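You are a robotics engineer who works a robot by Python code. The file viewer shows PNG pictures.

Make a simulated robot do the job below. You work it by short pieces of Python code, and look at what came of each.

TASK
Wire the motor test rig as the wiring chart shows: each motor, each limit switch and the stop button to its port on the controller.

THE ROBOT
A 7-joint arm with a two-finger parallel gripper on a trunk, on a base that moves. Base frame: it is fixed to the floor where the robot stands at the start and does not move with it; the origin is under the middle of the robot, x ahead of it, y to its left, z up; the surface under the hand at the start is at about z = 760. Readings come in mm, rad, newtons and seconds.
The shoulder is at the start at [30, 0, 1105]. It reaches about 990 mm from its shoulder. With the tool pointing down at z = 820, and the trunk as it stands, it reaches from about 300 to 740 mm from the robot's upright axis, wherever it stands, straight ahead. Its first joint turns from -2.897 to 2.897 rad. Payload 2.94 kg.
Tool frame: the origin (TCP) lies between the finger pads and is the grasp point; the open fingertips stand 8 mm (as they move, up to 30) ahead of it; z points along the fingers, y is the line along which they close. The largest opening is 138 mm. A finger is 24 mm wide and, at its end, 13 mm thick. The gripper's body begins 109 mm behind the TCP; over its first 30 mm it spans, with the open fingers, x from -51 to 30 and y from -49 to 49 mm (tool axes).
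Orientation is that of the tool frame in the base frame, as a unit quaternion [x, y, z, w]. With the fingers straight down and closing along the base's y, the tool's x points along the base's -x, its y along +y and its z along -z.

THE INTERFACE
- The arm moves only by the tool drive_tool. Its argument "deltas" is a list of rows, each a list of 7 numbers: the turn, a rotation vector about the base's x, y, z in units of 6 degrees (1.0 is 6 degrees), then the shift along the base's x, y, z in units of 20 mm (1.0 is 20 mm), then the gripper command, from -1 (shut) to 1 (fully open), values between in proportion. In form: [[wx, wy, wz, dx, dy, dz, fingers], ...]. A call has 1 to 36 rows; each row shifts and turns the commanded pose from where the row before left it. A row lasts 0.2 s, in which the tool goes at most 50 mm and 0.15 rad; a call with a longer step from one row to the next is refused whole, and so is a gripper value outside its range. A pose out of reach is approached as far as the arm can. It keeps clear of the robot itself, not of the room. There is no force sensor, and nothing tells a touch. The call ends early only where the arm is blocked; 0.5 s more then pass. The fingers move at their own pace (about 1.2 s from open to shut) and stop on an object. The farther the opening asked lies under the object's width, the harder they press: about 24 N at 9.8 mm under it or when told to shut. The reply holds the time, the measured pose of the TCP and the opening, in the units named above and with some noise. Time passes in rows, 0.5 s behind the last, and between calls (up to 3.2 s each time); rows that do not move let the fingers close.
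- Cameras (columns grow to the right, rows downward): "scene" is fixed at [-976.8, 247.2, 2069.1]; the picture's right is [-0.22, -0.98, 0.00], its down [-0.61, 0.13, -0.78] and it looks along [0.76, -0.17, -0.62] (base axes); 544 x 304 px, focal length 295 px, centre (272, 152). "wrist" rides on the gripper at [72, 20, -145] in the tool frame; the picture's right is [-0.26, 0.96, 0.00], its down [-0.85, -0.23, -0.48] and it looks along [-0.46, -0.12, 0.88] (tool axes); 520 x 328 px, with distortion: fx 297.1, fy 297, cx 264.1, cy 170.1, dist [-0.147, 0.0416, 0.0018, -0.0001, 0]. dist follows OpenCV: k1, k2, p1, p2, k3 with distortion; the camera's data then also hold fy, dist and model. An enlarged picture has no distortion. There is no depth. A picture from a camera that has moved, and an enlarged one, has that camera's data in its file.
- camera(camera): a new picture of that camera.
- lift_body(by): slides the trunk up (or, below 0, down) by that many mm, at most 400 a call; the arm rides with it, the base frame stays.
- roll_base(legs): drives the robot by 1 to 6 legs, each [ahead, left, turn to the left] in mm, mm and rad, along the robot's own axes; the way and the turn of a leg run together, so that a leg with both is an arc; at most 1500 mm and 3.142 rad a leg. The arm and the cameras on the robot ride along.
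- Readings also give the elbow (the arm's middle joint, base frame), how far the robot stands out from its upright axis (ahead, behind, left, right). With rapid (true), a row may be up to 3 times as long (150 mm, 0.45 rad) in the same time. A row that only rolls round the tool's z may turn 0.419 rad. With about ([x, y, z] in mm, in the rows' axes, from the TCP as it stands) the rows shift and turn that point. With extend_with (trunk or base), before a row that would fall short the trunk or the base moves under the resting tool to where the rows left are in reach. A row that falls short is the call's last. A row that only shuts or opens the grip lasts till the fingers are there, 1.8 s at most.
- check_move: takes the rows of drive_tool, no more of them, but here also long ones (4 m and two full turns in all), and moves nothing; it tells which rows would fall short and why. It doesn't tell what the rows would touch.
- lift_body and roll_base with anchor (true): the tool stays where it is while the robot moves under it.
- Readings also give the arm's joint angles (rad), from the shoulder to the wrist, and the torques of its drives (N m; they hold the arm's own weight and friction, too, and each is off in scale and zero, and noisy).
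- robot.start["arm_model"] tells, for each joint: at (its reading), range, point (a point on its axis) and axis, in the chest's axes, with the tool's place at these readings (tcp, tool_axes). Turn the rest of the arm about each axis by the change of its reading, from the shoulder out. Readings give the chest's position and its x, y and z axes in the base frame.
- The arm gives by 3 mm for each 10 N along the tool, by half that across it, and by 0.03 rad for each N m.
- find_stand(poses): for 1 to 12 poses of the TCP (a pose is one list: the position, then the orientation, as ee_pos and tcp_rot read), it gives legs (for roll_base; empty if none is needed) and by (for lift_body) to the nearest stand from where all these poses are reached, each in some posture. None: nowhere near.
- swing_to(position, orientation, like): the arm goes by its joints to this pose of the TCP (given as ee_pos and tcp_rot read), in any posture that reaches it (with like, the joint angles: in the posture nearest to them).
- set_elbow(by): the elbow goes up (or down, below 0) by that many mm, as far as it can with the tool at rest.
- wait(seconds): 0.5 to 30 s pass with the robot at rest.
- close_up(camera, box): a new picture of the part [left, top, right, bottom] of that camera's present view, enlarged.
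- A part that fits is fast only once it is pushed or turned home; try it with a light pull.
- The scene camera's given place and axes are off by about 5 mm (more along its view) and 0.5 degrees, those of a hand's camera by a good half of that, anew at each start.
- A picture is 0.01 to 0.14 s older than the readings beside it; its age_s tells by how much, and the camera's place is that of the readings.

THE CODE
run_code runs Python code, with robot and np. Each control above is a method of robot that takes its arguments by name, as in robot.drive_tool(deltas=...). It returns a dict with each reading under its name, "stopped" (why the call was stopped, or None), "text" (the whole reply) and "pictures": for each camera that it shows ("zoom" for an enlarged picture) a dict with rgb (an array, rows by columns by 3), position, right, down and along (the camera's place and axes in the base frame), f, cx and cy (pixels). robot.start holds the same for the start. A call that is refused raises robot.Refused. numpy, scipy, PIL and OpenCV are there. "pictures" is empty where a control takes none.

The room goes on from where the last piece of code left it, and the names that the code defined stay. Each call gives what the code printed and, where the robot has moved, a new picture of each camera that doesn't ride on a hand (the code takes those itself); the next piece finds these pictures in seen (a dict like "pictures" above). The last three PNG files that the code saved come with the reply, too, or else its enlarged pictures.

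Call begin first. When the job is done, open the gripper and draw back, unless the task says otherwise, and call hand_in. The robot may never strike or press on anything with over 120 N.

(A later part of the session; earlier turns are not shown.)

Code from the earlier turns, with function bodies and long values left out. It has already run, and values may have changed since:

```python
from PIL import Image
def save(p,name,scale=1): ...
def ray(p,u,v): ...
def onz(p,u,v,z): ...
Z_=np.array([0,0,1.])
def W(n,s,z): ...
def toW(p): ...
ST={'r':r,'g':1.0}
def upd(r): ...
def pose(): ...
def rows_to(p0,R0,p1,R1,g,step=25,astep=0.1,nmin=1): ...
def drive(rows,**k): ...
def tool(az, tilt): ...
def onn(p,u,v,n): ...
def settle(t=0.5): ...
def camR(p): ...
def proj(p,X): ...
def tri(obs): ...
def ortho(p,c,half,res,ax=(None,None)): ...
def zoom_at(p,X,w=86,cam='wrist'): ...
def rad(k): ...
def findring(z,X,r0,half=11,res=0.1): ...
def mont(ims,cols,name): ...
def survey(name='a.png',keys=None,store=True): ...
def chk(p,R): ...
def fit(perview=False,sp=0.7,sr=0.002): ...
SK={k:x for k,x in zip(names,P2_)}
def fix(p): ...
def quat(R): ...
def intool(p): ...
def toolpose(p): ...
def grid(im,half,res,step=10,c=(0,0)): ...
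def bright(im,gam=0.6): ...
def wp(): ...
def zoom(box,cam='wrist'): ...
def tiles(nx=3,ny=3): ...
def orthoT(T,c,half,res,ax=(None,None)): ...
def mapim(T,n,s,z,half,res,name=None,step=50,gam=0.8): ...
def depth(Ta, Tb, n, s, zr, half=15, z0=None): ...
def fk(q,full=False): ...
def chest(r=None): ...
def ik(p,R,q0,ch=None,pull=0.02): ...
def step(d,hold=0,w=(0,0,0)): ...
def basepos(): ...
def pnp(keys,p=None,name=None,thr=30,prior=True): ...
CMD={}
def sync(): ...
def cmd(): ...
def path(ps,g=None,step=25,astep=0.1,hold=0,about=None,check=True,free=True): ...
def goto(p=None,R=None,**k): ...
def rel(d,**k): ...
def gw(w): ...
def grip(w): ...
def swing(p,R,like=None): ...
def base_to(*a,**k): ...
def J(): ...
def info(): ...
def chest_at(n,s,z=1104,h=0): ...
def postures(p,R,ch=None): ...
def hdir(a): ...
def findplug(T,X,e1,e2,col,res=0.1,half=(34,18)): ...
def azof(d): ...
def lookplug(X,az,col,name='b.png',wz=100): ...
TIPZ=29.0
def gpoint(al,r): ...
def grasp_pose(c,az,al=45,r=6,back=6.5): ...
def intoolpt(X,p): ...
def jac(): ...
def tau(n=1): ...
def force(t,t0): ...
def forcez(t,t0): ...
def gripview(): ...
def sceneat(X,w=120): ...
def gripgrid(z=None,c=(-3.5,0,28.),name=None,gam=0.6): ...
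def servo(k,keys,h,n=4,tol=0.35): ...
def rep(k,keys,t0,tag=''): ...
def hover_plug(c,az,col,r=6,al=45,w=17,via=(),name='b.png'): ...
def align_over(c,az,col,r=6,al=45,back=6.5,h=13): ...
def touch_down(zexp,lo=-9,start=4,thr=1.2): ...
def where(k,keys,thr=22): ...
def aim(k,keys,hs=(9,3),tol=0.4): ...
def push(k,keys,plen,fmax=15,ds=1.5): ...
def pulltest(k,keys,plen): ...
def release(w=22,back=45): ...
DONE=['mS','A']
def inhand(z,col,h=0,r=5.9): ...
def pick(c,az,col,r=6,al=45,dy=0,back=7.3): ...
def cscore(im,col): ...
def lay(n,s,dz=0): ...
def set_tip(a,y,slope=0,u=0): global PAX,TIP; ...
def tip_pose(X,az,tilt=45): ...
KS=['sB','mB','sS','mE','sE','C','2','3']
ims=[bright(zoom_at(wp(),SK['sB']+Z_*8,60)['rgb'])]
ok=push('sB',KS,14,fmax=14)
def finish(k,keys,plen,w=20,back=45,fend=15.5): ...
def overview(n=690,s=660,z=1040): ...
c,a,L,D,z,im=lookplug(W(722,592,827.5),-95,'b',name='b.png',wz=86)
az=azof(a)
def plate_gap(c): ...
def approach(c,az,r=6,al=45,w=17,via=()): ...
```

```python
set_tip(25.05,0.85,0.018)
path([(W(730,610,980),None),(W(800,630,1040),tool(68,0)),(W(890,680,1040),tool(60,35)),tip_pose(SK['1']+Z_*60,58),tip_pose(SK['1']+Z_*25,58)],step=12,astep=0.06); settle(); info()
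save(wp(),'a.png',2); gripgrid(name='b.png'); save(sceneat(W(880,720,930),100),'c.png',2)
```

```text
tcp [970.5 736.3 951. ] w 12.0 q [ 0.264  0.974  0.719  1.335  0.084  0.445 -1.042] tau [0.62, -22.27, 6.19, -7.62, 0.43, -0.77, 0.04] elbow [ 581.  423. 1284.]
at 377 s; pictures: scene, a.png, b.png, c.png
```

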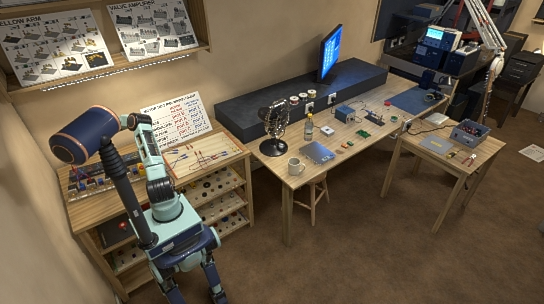

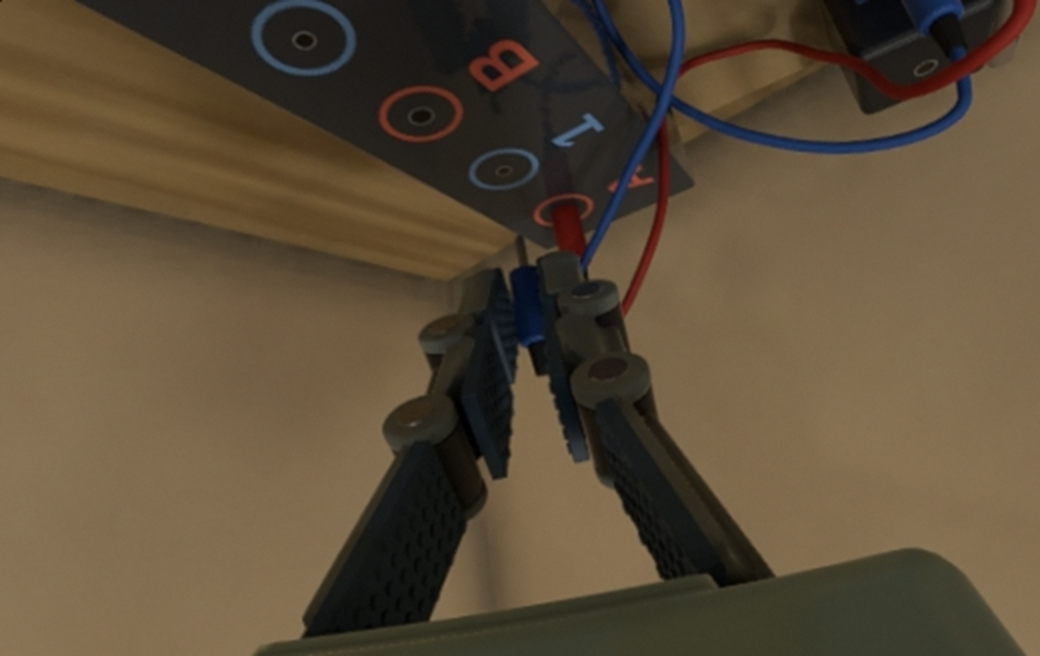

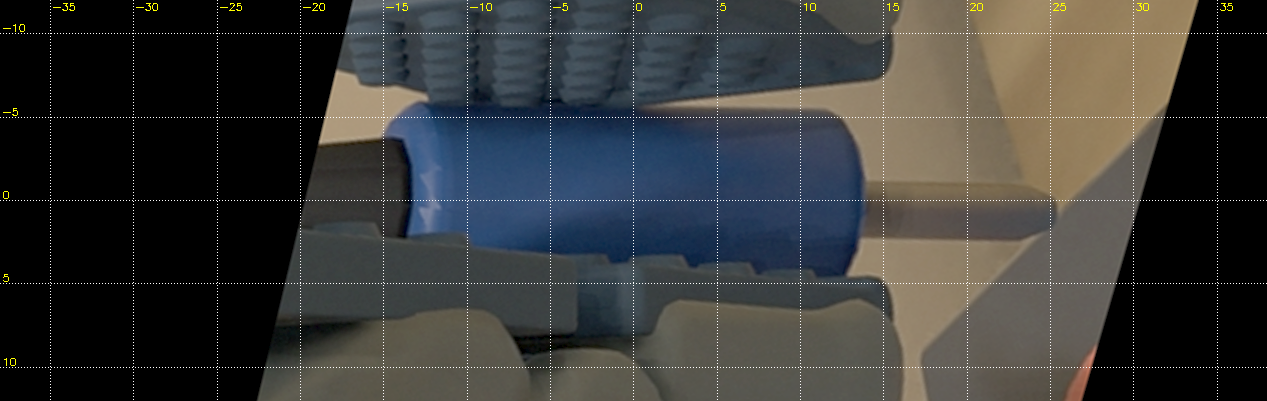

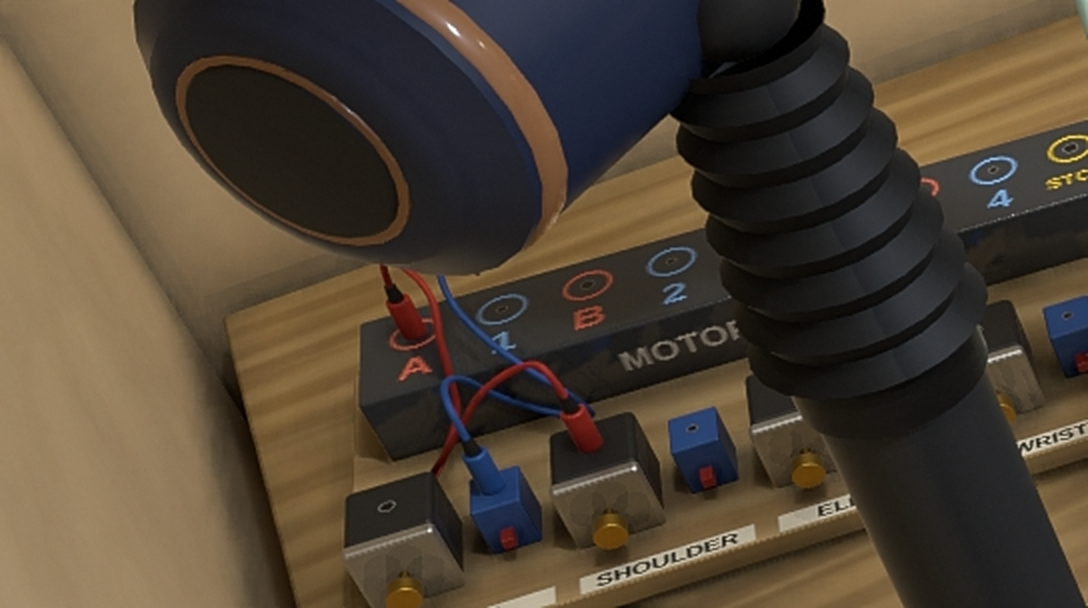

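```python
set_tip(25.15,0.8,0.018)
def insert(k,keys,plen,tol=0.35,fmax=14):
    aim(k,keys,tol=tol); ims=[bright(zoom_at(wp(),SK[k]+Z_*8,60)['rgb'])]
    ok=push(k,keys,plen,fmax=fmax); ims.append(bright(zoom_at(wp(),SK[k]+Z_*8,60)['rgb'])); mont(ims,2,'a.png'); gripgrid(name='b.png'); print(ok); return ok
KS=['1','B','2','C','mB']
ok=insert('1',KS,14)
```

```text
start [-0.2   1.64 26.23] {'1': 0.02, 'B': 0.0, '2': 0.01, 'mB': 0.01}
  h 9 [-0.24 -0.34  8.42] 4 0.04
  h 3 [-0.6  -1.03  3.91] 4 0.03
  h 3 [ 0.04 -0.27  2.63] 4 0.06
    0.3 [0.56 0.46 1.71] F [-0.5 -0.2  0.4] Fz -0.1 3
   -0.7 [-0.31  0.59  0.24] F [ 0.3  0.2 -0.7] Fz -0.3 4
   -1.7 [-0.01 -0.11 -0.86] F [-0.2 -0.1  0.1] Fz -0.2 4
   -2.7 [-0.13  0.1  -1.02] F [-0.8 -0.3  1.2] Fz 0.3 4
   -4.2 [-0.23 -0.08 -2.92] F [-0.8 -0.5  2.6] Fz 1.7 4
   -5.7 [-0.35 -0.23 -3.68] F [-0.5 -0.3  4.3] Fz 3.8 4
   -7.2 [-0.3  -0.13 -3.98] F [-0.7 -0.3  4.7] Fz 4.0 4
   -8.7 [-0.3  -0.16 -6.73] F [0.3 0.1 3.7] Fz 4.0 4
  -10.2 [-0.28 -0.13 -7.17] F [-0.   0.2  4.2] Fz 4.3 4
  -11.7 [-0.26 -0.11 -7.48] F [0.1 0.2 5.5] Fz 5.6 4
  -13.2 [-0.29 -0.17 -8.28] F [-0.9 -0.2  8.2] Fz 7.2 4
  -14.7 [-0.25 -0.06 -8.69] F [1.1 0.5 7.9] Fz 9.1 4
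  -16.2 [-0.16 -0.02 -8.99] F [0.2 0.7 9.5] Fz 9.8 4
  -17.7 [-0.25 -0.06 -9.65] F [-1.3 -1.3 12.5] Fz 11.0 4
  -19.2 [ -0.21   0.17 -12.79] F [-0.9  0.3 10.3] Fz 9.3 4
  -20.7 [ -0.14   0.11 -13.59] F [-1.   0.4 10.4] Fz 9.4 4
  -22.2 [ -0.11   0.14 -13.97] F [ 0.2  0.2 10.6] Fz 10.8 4
  -23.7 [ -0.16   0.13 -13.9 ] F [-1.2 -0.9 13.6] Fz 12.3 4
True
at 387 s; pictures: scene, a.png, b.png
```

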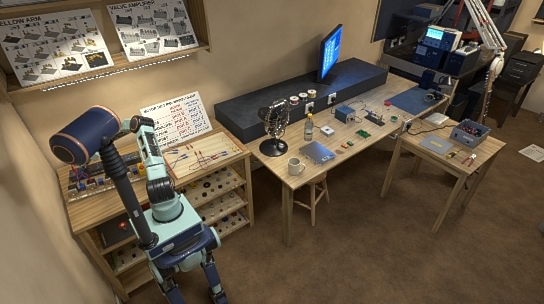

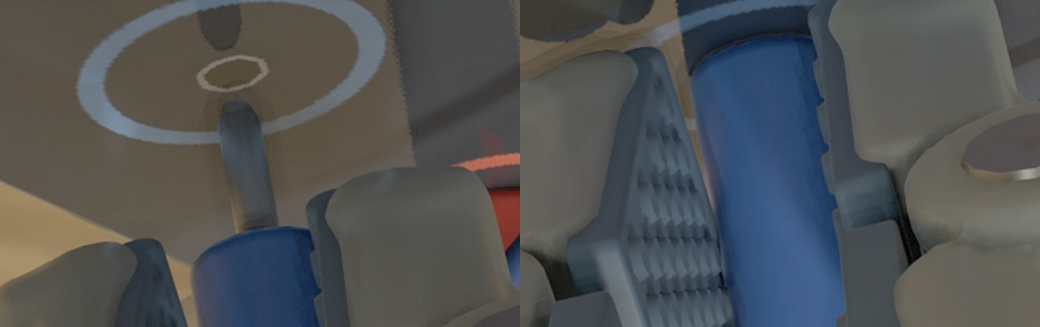

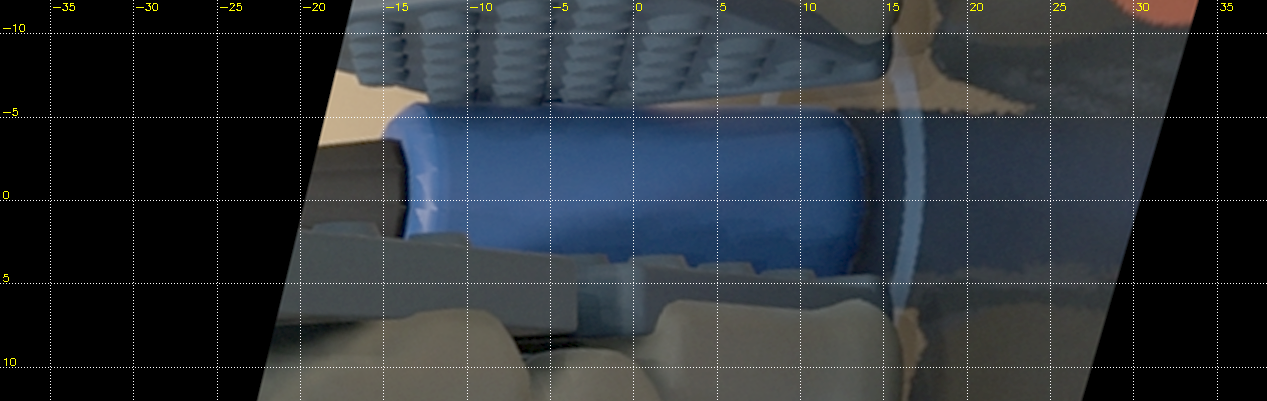

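```python
im=finish('1',KS,14,w=22,fend=14.5); Image.fromarray(im).save('a.png')
path([(W(860,640,1080),tool(45,25)),(W(740,620,1080),tool(0,0))],g=gw(138)); settle(); save(wp(),'b.png',2)
goto(W(660,480,1080),tool(0,0)); base_to(245,150)
goto(W(660,110,1000),tool(0,-10)); settle(); T=tiles(); mapim(T,720,100,836,(200,160),0.33,'c.png');
```

```text
cmd -24.9 [ -0.05   0.28 -14.04] F [-1.7 -0.  16. ] Fz 14.2
 pull -3.8 N: depth -14.04 -> -13.92
 rest -2.6
base [247.248 134.911   0.006]
at 406 s; pictures: scene, a.png, b.png, c.png
```

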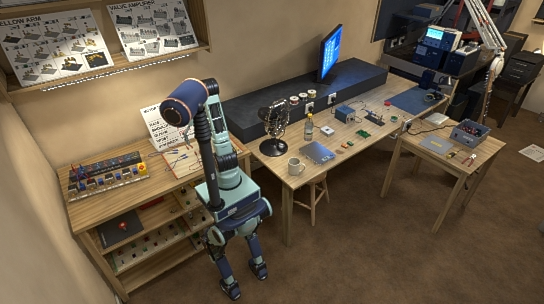

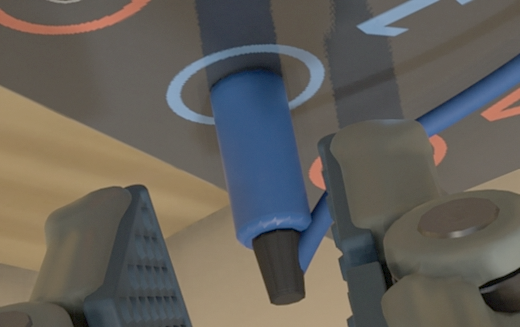

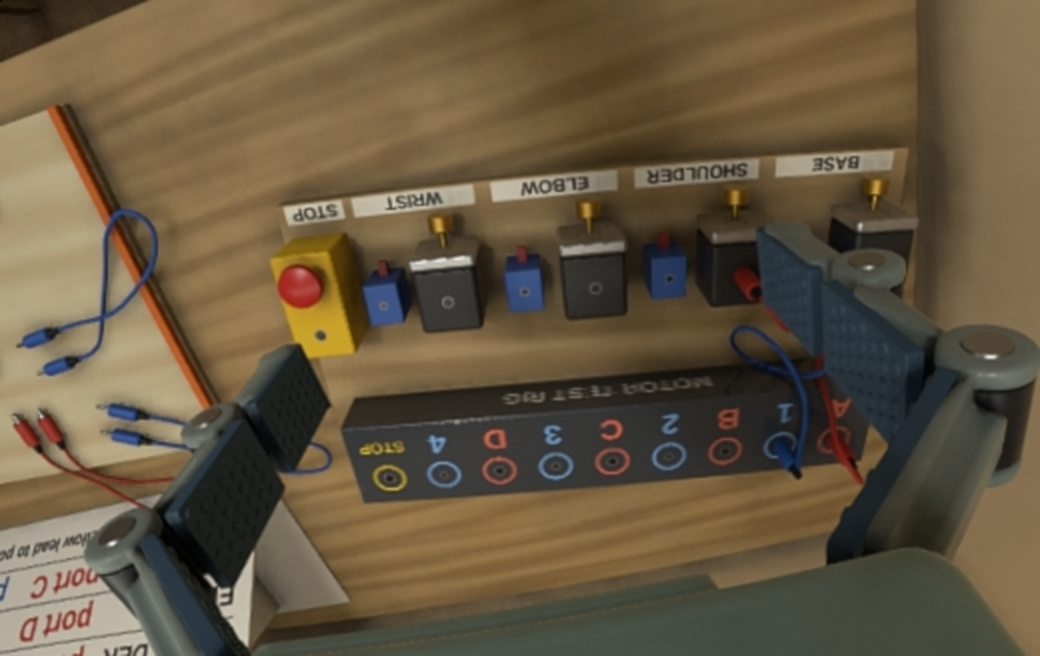

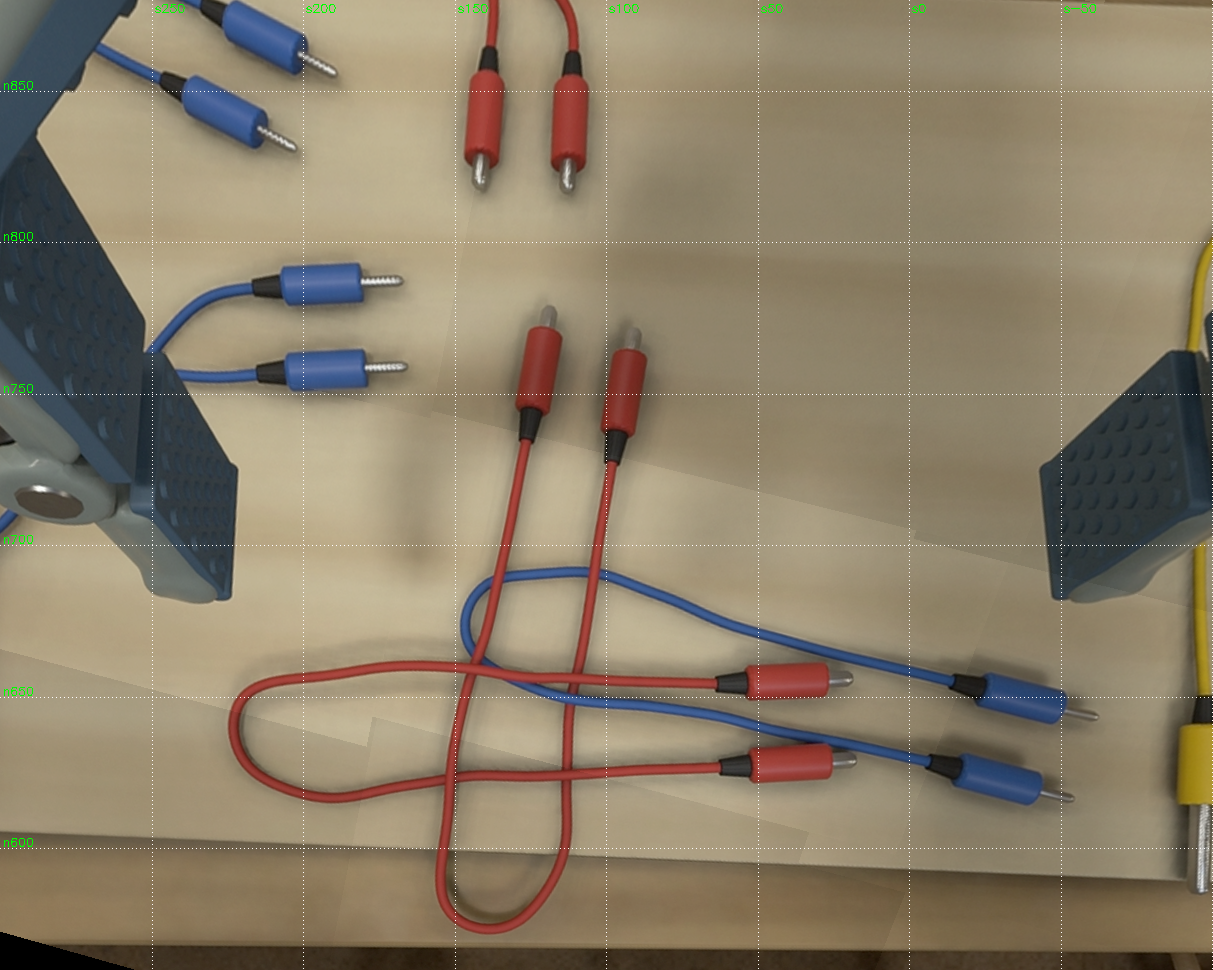

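```python
def vpose(c,az,flip=False):
    R=tool(az+(0 if flip else 180),0); return c-R@np.array([0,0.3,TIPZ-6]),R
def vpick(c,az,col,w=17,flip=False,via=(),up=0.8):
    pg,Rg=vpose(c,az,flip); path(list(via)+[(pg+Z_*60,Rg)],g=gw(w),step=18,astep=0.08); goto(pg+Z_*15,step=8); settle()
    c2,a2,L,D,z,im=lookplug(c,az,col,name='b.png'); t=intoolpt(c2,z); print(' in tool',t.round(1))
    ST['pg']=pg; save(z,'a.png',2); return t
c,a,L,D,z,im=lookplug(W(655,41,836),-88,'r',name='c.png',wz=86); az=azof(a)
t=vpick(c,az,'r',via=[(W(660,80,980),tool(45,0))]); info()
```

```text
plug [655.4  40.  836. ] az -87.5 L 27.3 D 11.70
plug [656.2  40.7 836. ] az -87.6 L 28.0 D 11.60
 in tool [-1.6  0.4 37.3]
tcp [655.2  38.6 875.1] w 17.1 q [ 0.483  0.414  0.248  2.166 -0.19   0.579 -1.696] tau [0.73, -14.47, 1.32, -5.61, -0.02, -0.02, 0.03] elbow [ 436.   67. 1421.]
at 413 s; pictures: scene, c.png, b.png, a.png
```

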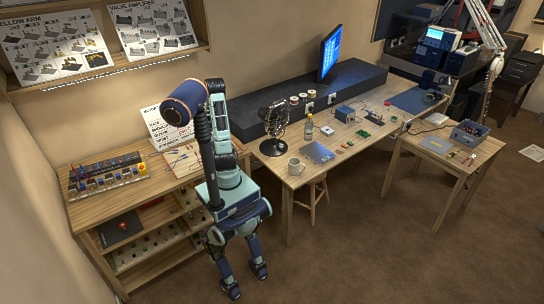

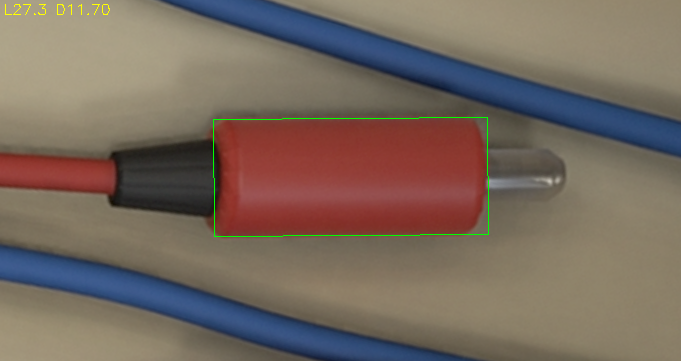

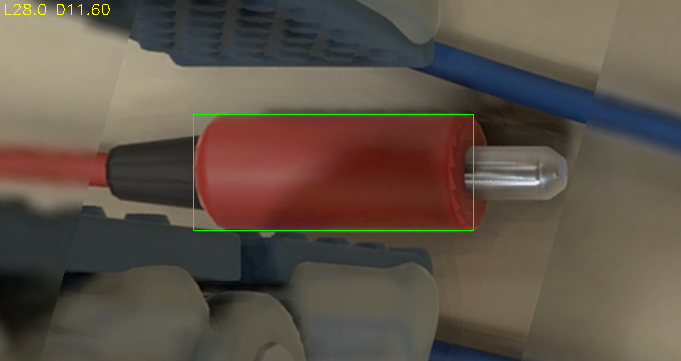

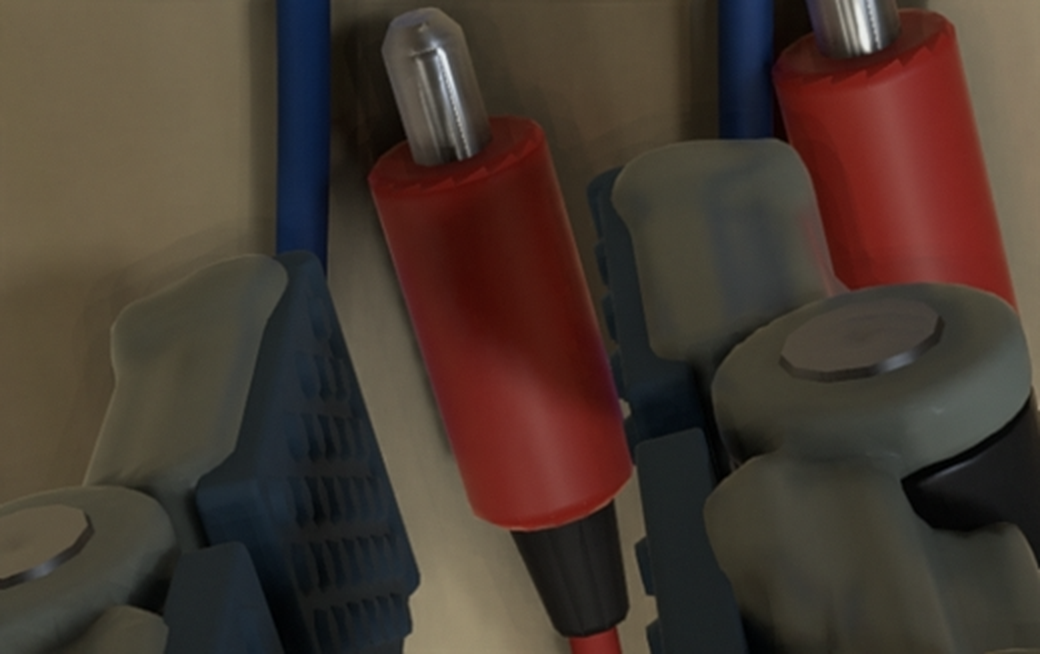

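```python
rel(CMD['R'][:,0]*-3.0); h=touch_down(ST['pg'][2],start=6,lo=-4,thr=1.0); rel([0,0,1.5]); print(grip(0)); ST['vh']=CMD['p'][2]-836
rel([0,0,25],step=6); settle(); save(gripview(),'a.png',2)
path([(W(662,110,930),None),(W(668,190,1010),None)],step=8); settle(); save(wp(),'b.png',2); save(sceneat(W(680,200,900),110),'c.png',2); print(ST['vh'])
```

```text
touch at -0.5 [0.5, 0.5, -0.3, -0.8, 0.6, -0.3, -0.1, 0.6, 0.5, 4.5]
12.0
24.0
at 428 s; pictures: scene, a.png, b.png, c.png
```

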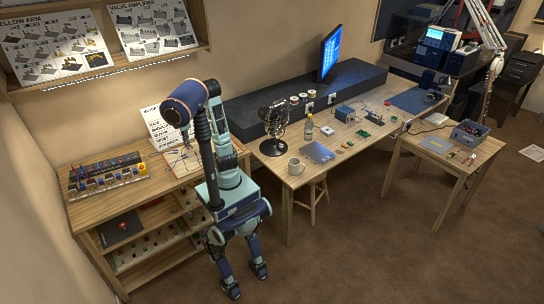

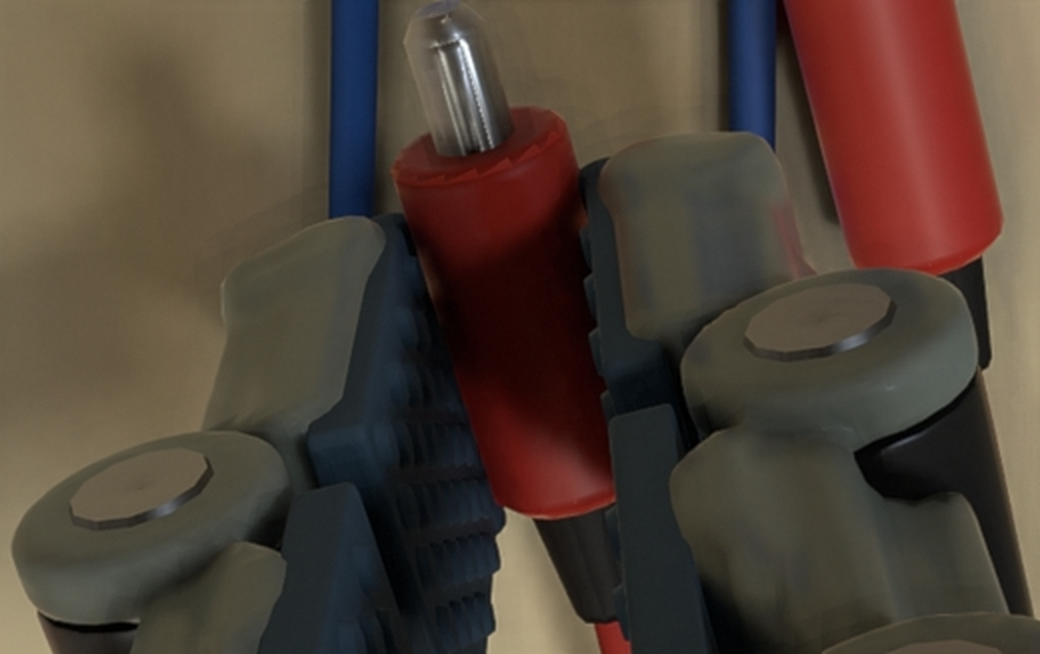

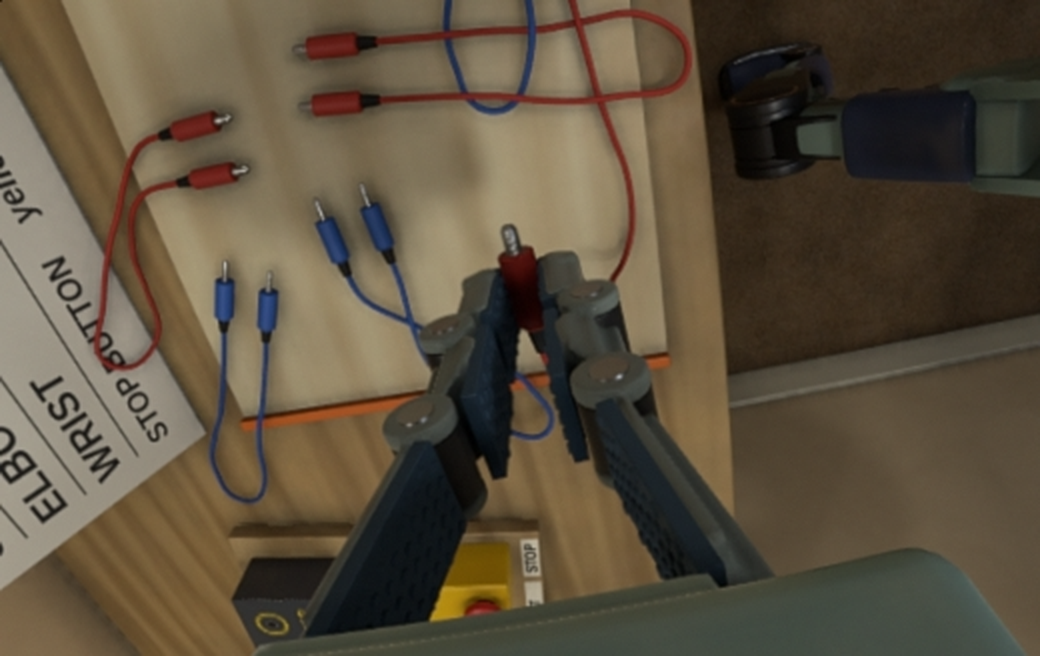

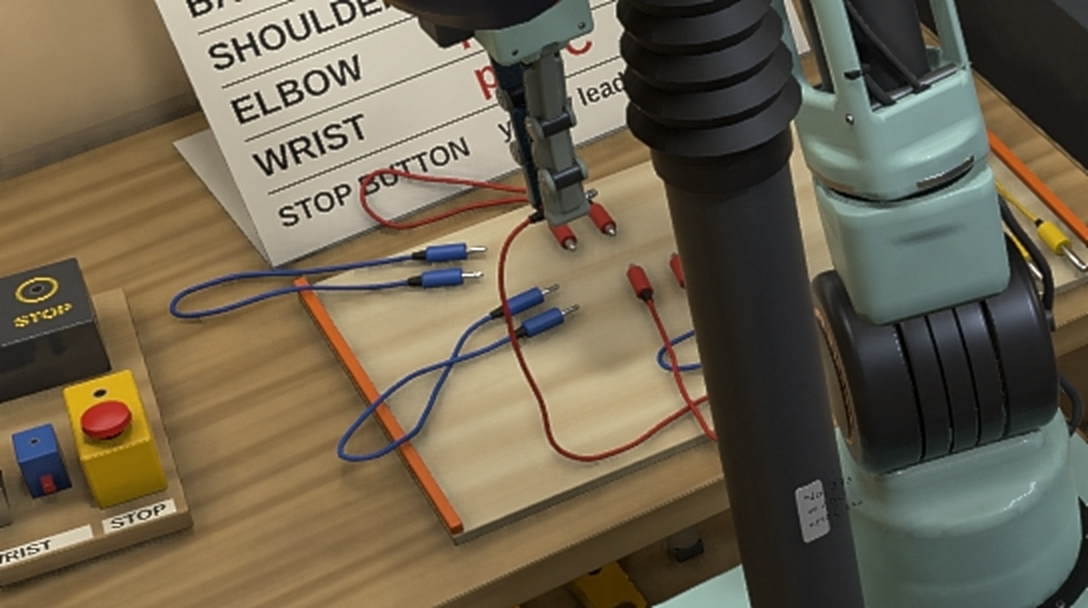

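```python
z=zoom([255,0,355,63]); save(z,'a.png',2)
```

```text
at 428 s; pictures: a.png
```

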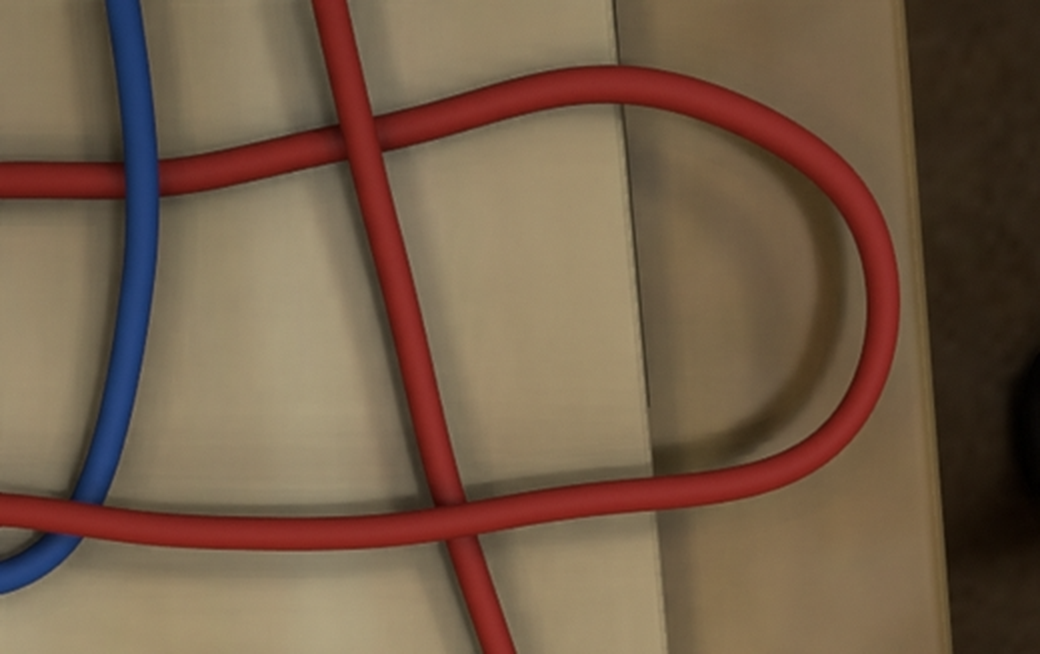

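```python
ims=[]
for s_,z_ in ((310,1000),(370,1000),(430,1000),(490,1010)):
    goto(W(665,s_,z_),step=6); settle(); ims.append(sceneat(W(660,200,860),100)['rgb'])
mont(ims,2,'a.png'); info()
```

```text
tcp [ 664.1  489.6 1009.7] w 12.0 q [-0.361  0.52   0.508  1.564 -0.274  1.133 -0.67 ] tau [0.71, -17.64, 2.87, -8.44, 0.02, -0.03, 0.04] elbow [ 462.  229. 1404.]
at 443 s; pictures: scene, a.png
```

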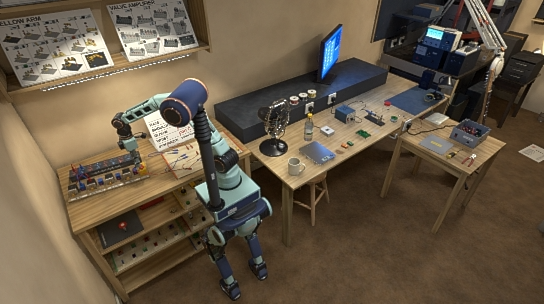

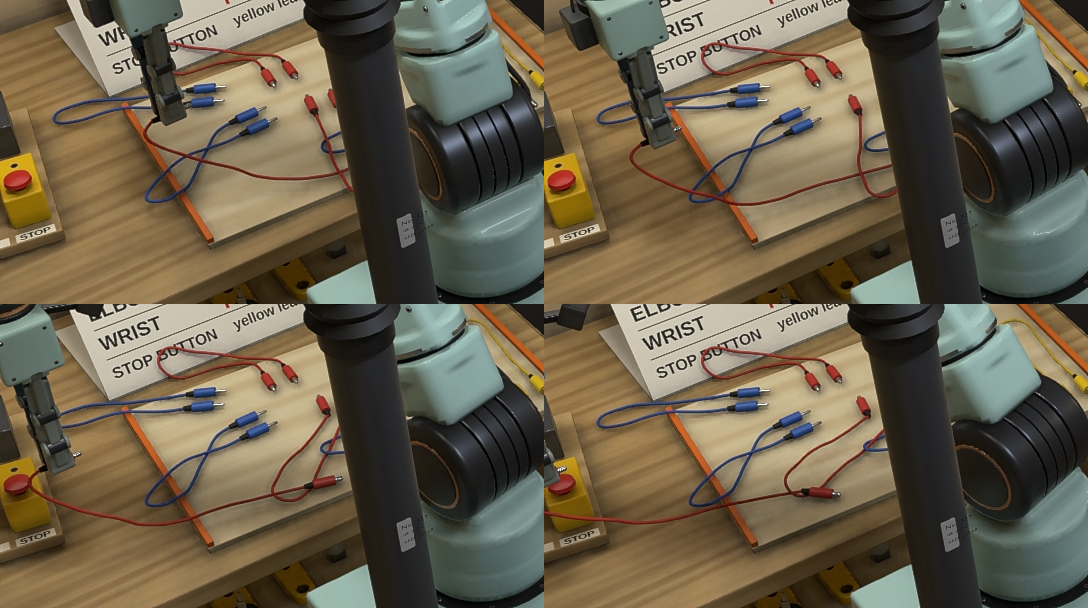

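```python
ims=[sceneat(W(640,230,840),50)['rgb']]
for s_,z_ in ((430,1120),(340,1190),(290,1240)):
    goto(W(660,s_,z_),step=6); settle(); ims.append(sceneat(W(650,230,880),70)['rgb'])
mont(ims,2,'a.png'); info()
```

```text
tcp [ 659.2  289.6 1240.1] w 12.0 q [ 0.021  0.091  0.424  1.44  -0.042  1.621 -1.201] tau [0.67, -11.02, 1.08, -8.73, -0.03, -0.01, 0.05] elbow [ 343.  153. 1458.]
at 456 s; pictures: scene, a.png
```

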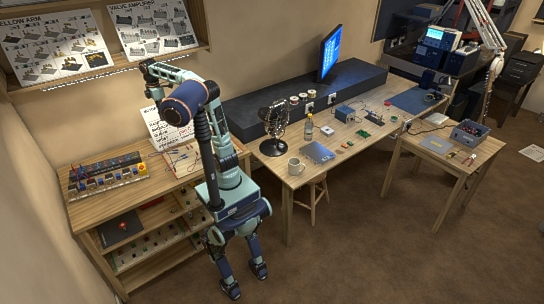

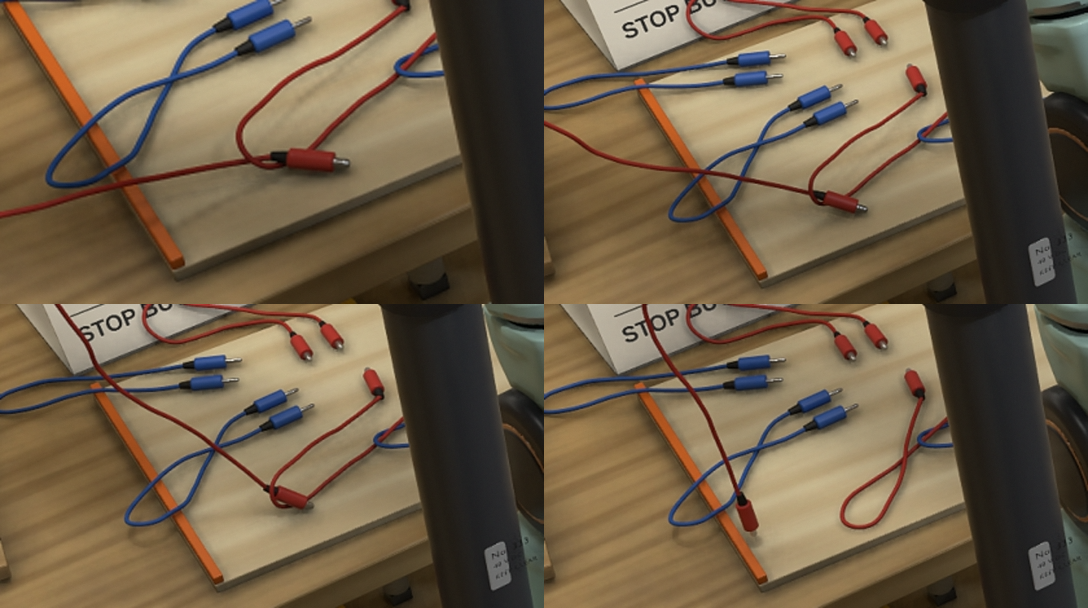

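```python
goto(W(650,200,1285),step=10); base_to(245,480)
goto(W(675,760,1270),step=12); settle(1.5); ims=[sceneat(W(690,720,900),110)['rgb']]
path([(W(675,760,1225),None),(W(675,750,1200),None),(W(674,715,1160),None),(W(670,650,1090),None)],step=8); settle(); ims.append(sceneat(W(690,720,900),110)['rgb'])
path([(W(665,560,980),None),(W(660,505,890),None),(W(660,495,862),None)],step=8); settle(); ims.append(sceneat(W(690,720,900),110)['rgb']); ims.append(wp()['rgb'])
mont(ims,2,'a.png'); info()
```

```text
base [240.764 487.073   0.018]
tcp [657.5 493.  864.1] w 12.0 q [ 0.199  0.433  0.23   2.185 -0.195  0.543 -1.422] tau [0.63, -14.38, 1.39, -5.61, 0.0, 0.0, 0.02] elbow [ 453.  461. 1417.]
at 486 s; pictures: scene, a.png
```

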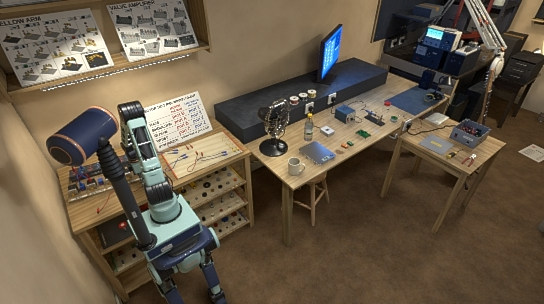

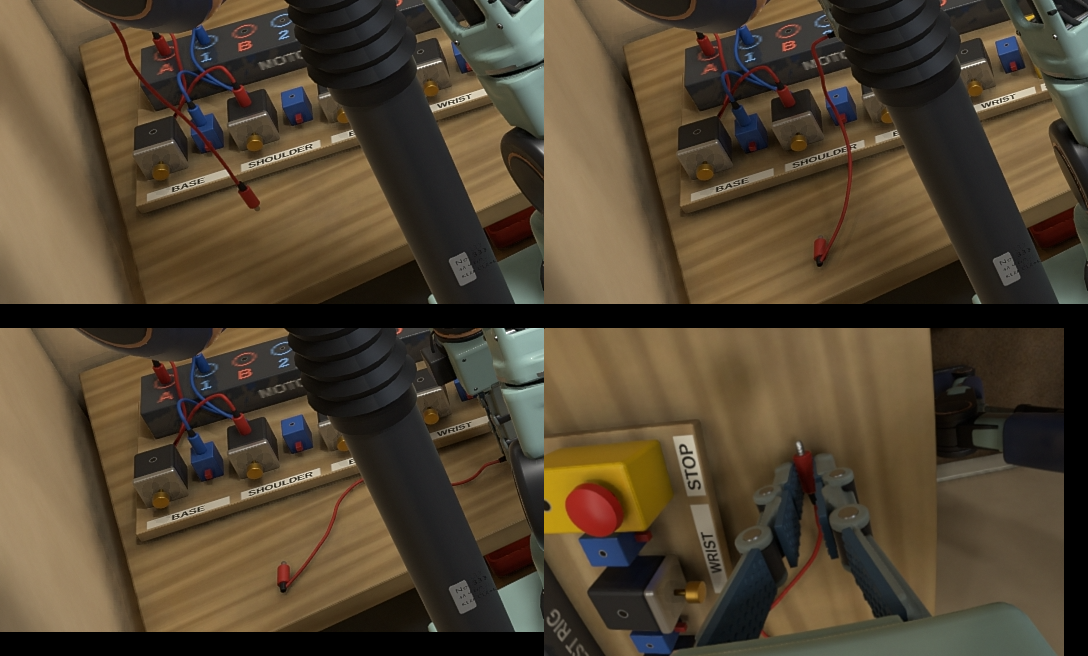

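```python
ims=[]
for s_ in (440,400):
    goto(W(645,s_,868),step=6); settle(); ims.append(sceneat(W(680,720,830),70)['rgb'])
mont(ims,2,'a.png')
```

```text
at 492 s; pictures: scene, a.png
```

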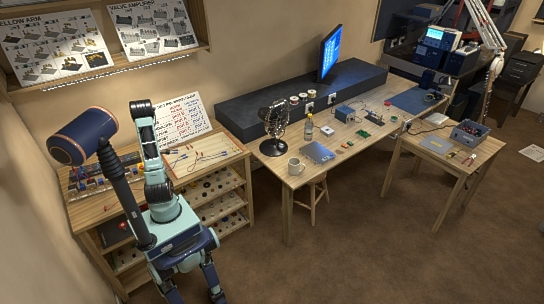

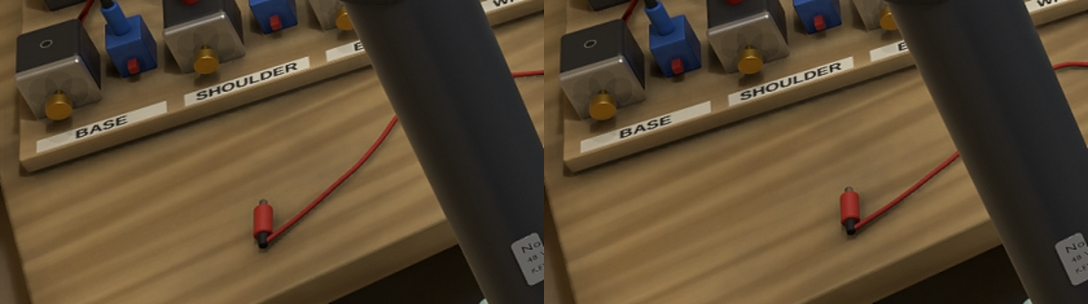

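```python
goto(W(645,362,872),step=6); goto(W(655,450,868),step=8)
h=touch_down(827.5+24,start=4,lo=-7,thr=1.0); rel([0,0,1]); grip(24); rel([0,0,50],step=8)
T=overview(660,620,1020); info()
```

```text
touch at 4.5 [0.6, -0.3, 0.6, 0.5, 1.1]
tcp [ 659.2  617.3 1021.7] w 138.1 q [-0.152  0.236  0.157  1.892 -0.005  1.101  0.326] tau [0.92, -13.59, 1.01, -7.71, 0.06, 0.17, -0.02] elbow [ 389.  509. 1445.]
at 508 s; pictures: scene, c.png
```

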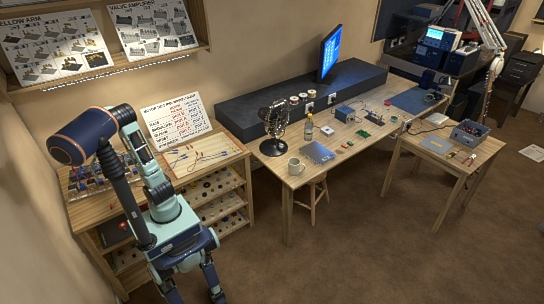

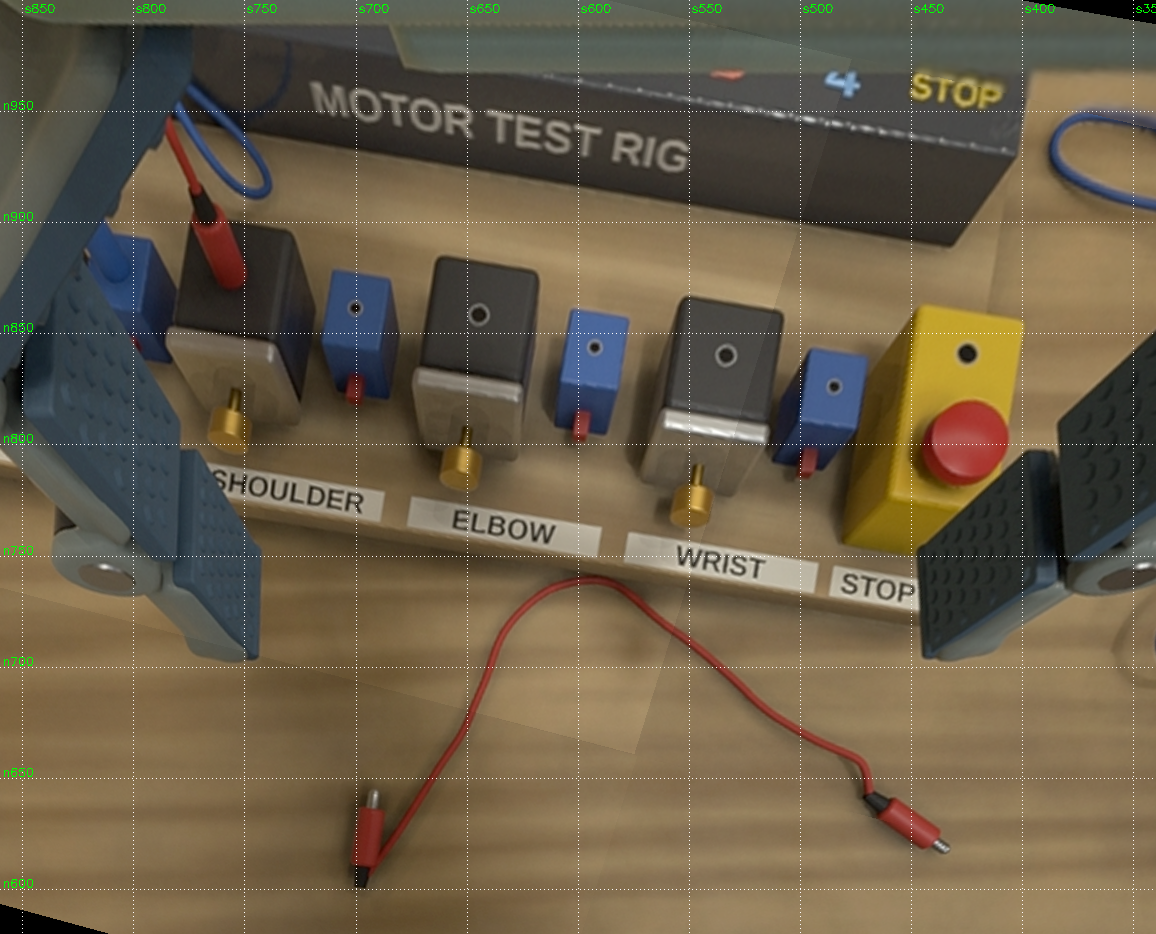

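```python
def touch_down(zexp,lo=-9,start=4,thr=1.3):
    rel([0,0,-1]); t0=tau(2); log=[]; f=0
    while CMD['p'][2]>zexp+lo:
        rel([0,0,-2.5 if CMD['p'][2]-zexp>start+1.5 else -1]); f=forcez(tau(1),t0); log.append(round(f,1))
        if f>thr and forcez(tau(3),t0)>thr: break
    print(' touch at %.1f'%(CMD['p'][2]-zexp),log); return CMD['p'][2]-zexp
goto(W(630,520,1000),tool(0,-5)); settle()
c,a,L,D,z,im=lookplug(W(629,450,827.5),-124,'r',name='b.png',wz=86); az=azof(a)
approach(c,az,w=20); m=pick(c,az,'r'); info()
```

```text
plug [625.9 454.4 827.5] az -125.4 L 26.7 D 12.01
 over {'apex': np.float64(16.06), 'rear': np.float64(-12.2), 'y': np.float64(0.64), 'slope': np.float64(0.001)}
 touch at -1.5 [0.4, 0.5, 0.5, 0.2, -0.2, 0.3, 0.3, 0.3, 2.5]
 down {'apex': np.float64(14.68), 'rear': np.float64(-13.4), 'y': np.float64(0.75), 'slope': np.float64(0.014)}
 held 11.9 {'apex': np.float64(14.86), 'rear': np.float64(-12.92), 'y': np.float64(0.3), 'slope': np.float64(0.026)}
tcp [636.4 465.9 873.4] w 11.9 q [-0.18   0.768  0.106  1.798 -0.538  1.306 -0.311] tau [0.47, -18.11, 0.78, -4.6, -0.39, 1.25, 0.05] elbow [ 540.  546. 1340.]
at 528 s; pictures: scene, b.png, a.png
```

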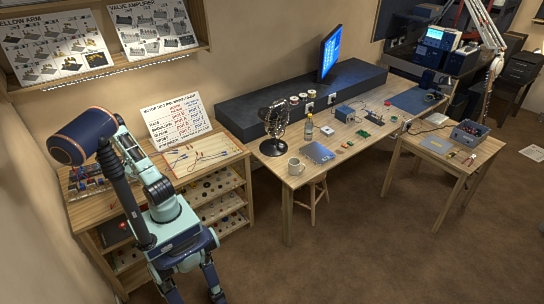

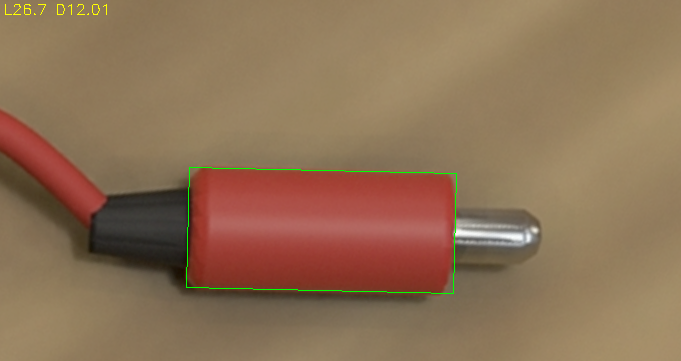

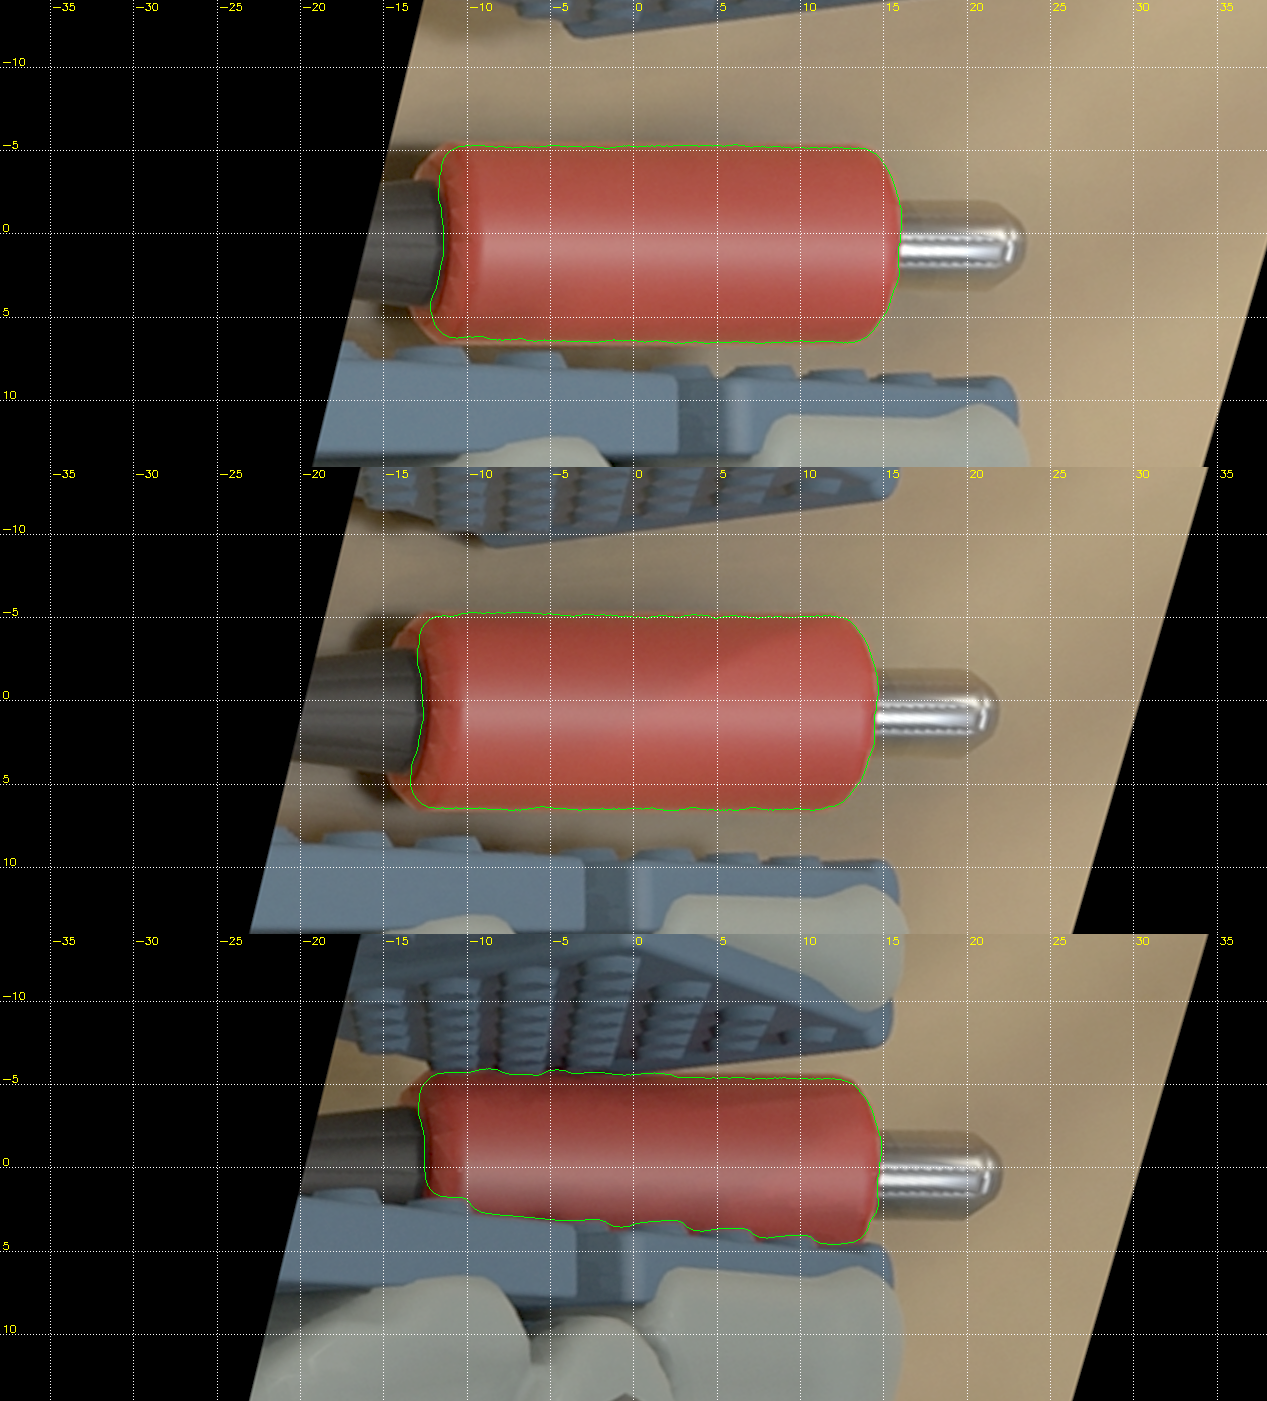

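```python
set_tip(21.55,0.5,0.01)
path([(W(640,520,1000),None),(W(630,620,1150),tool(20,-25)),(W(620,660,1285),tool(-20,-15))],step=12,astep=0.07)
def lay(n,s,dz=0,name='a.png'):
    goto(W(n,s-35,1270+dz),tool(-20,-15),step=10); settle(2.0)
    path([(W(n,s-30,1240+dz),None),(W(n,s+25,1205+dz),None),(W(n+2,s+70,1165+dz),None),(W(n+5,s+115,1110+dz),None)],step=7); 
    goto(W(n+20,s+140,1060+dz),tool(-10,-5),step=10); settle(0.5)
    p=wp(); z=zoom_at(p,W(n+50,s,828),170); mapim([p,z],n+60,s+30,828,(150,110),0.3,name)
lay(620,605); info()
```

```text
tcp [ 638.5  742.3 1060.9] w 11.9 q [-0.429  0.276  0.152  1.714  0.019  1.215  0.761] tau [0.68, -14.7, 1.02, -8.18, 0.12, 0.11, 0.06] elbow [ 388.  545. 1441.]
at 552 s; pictures: scene, a.png
```

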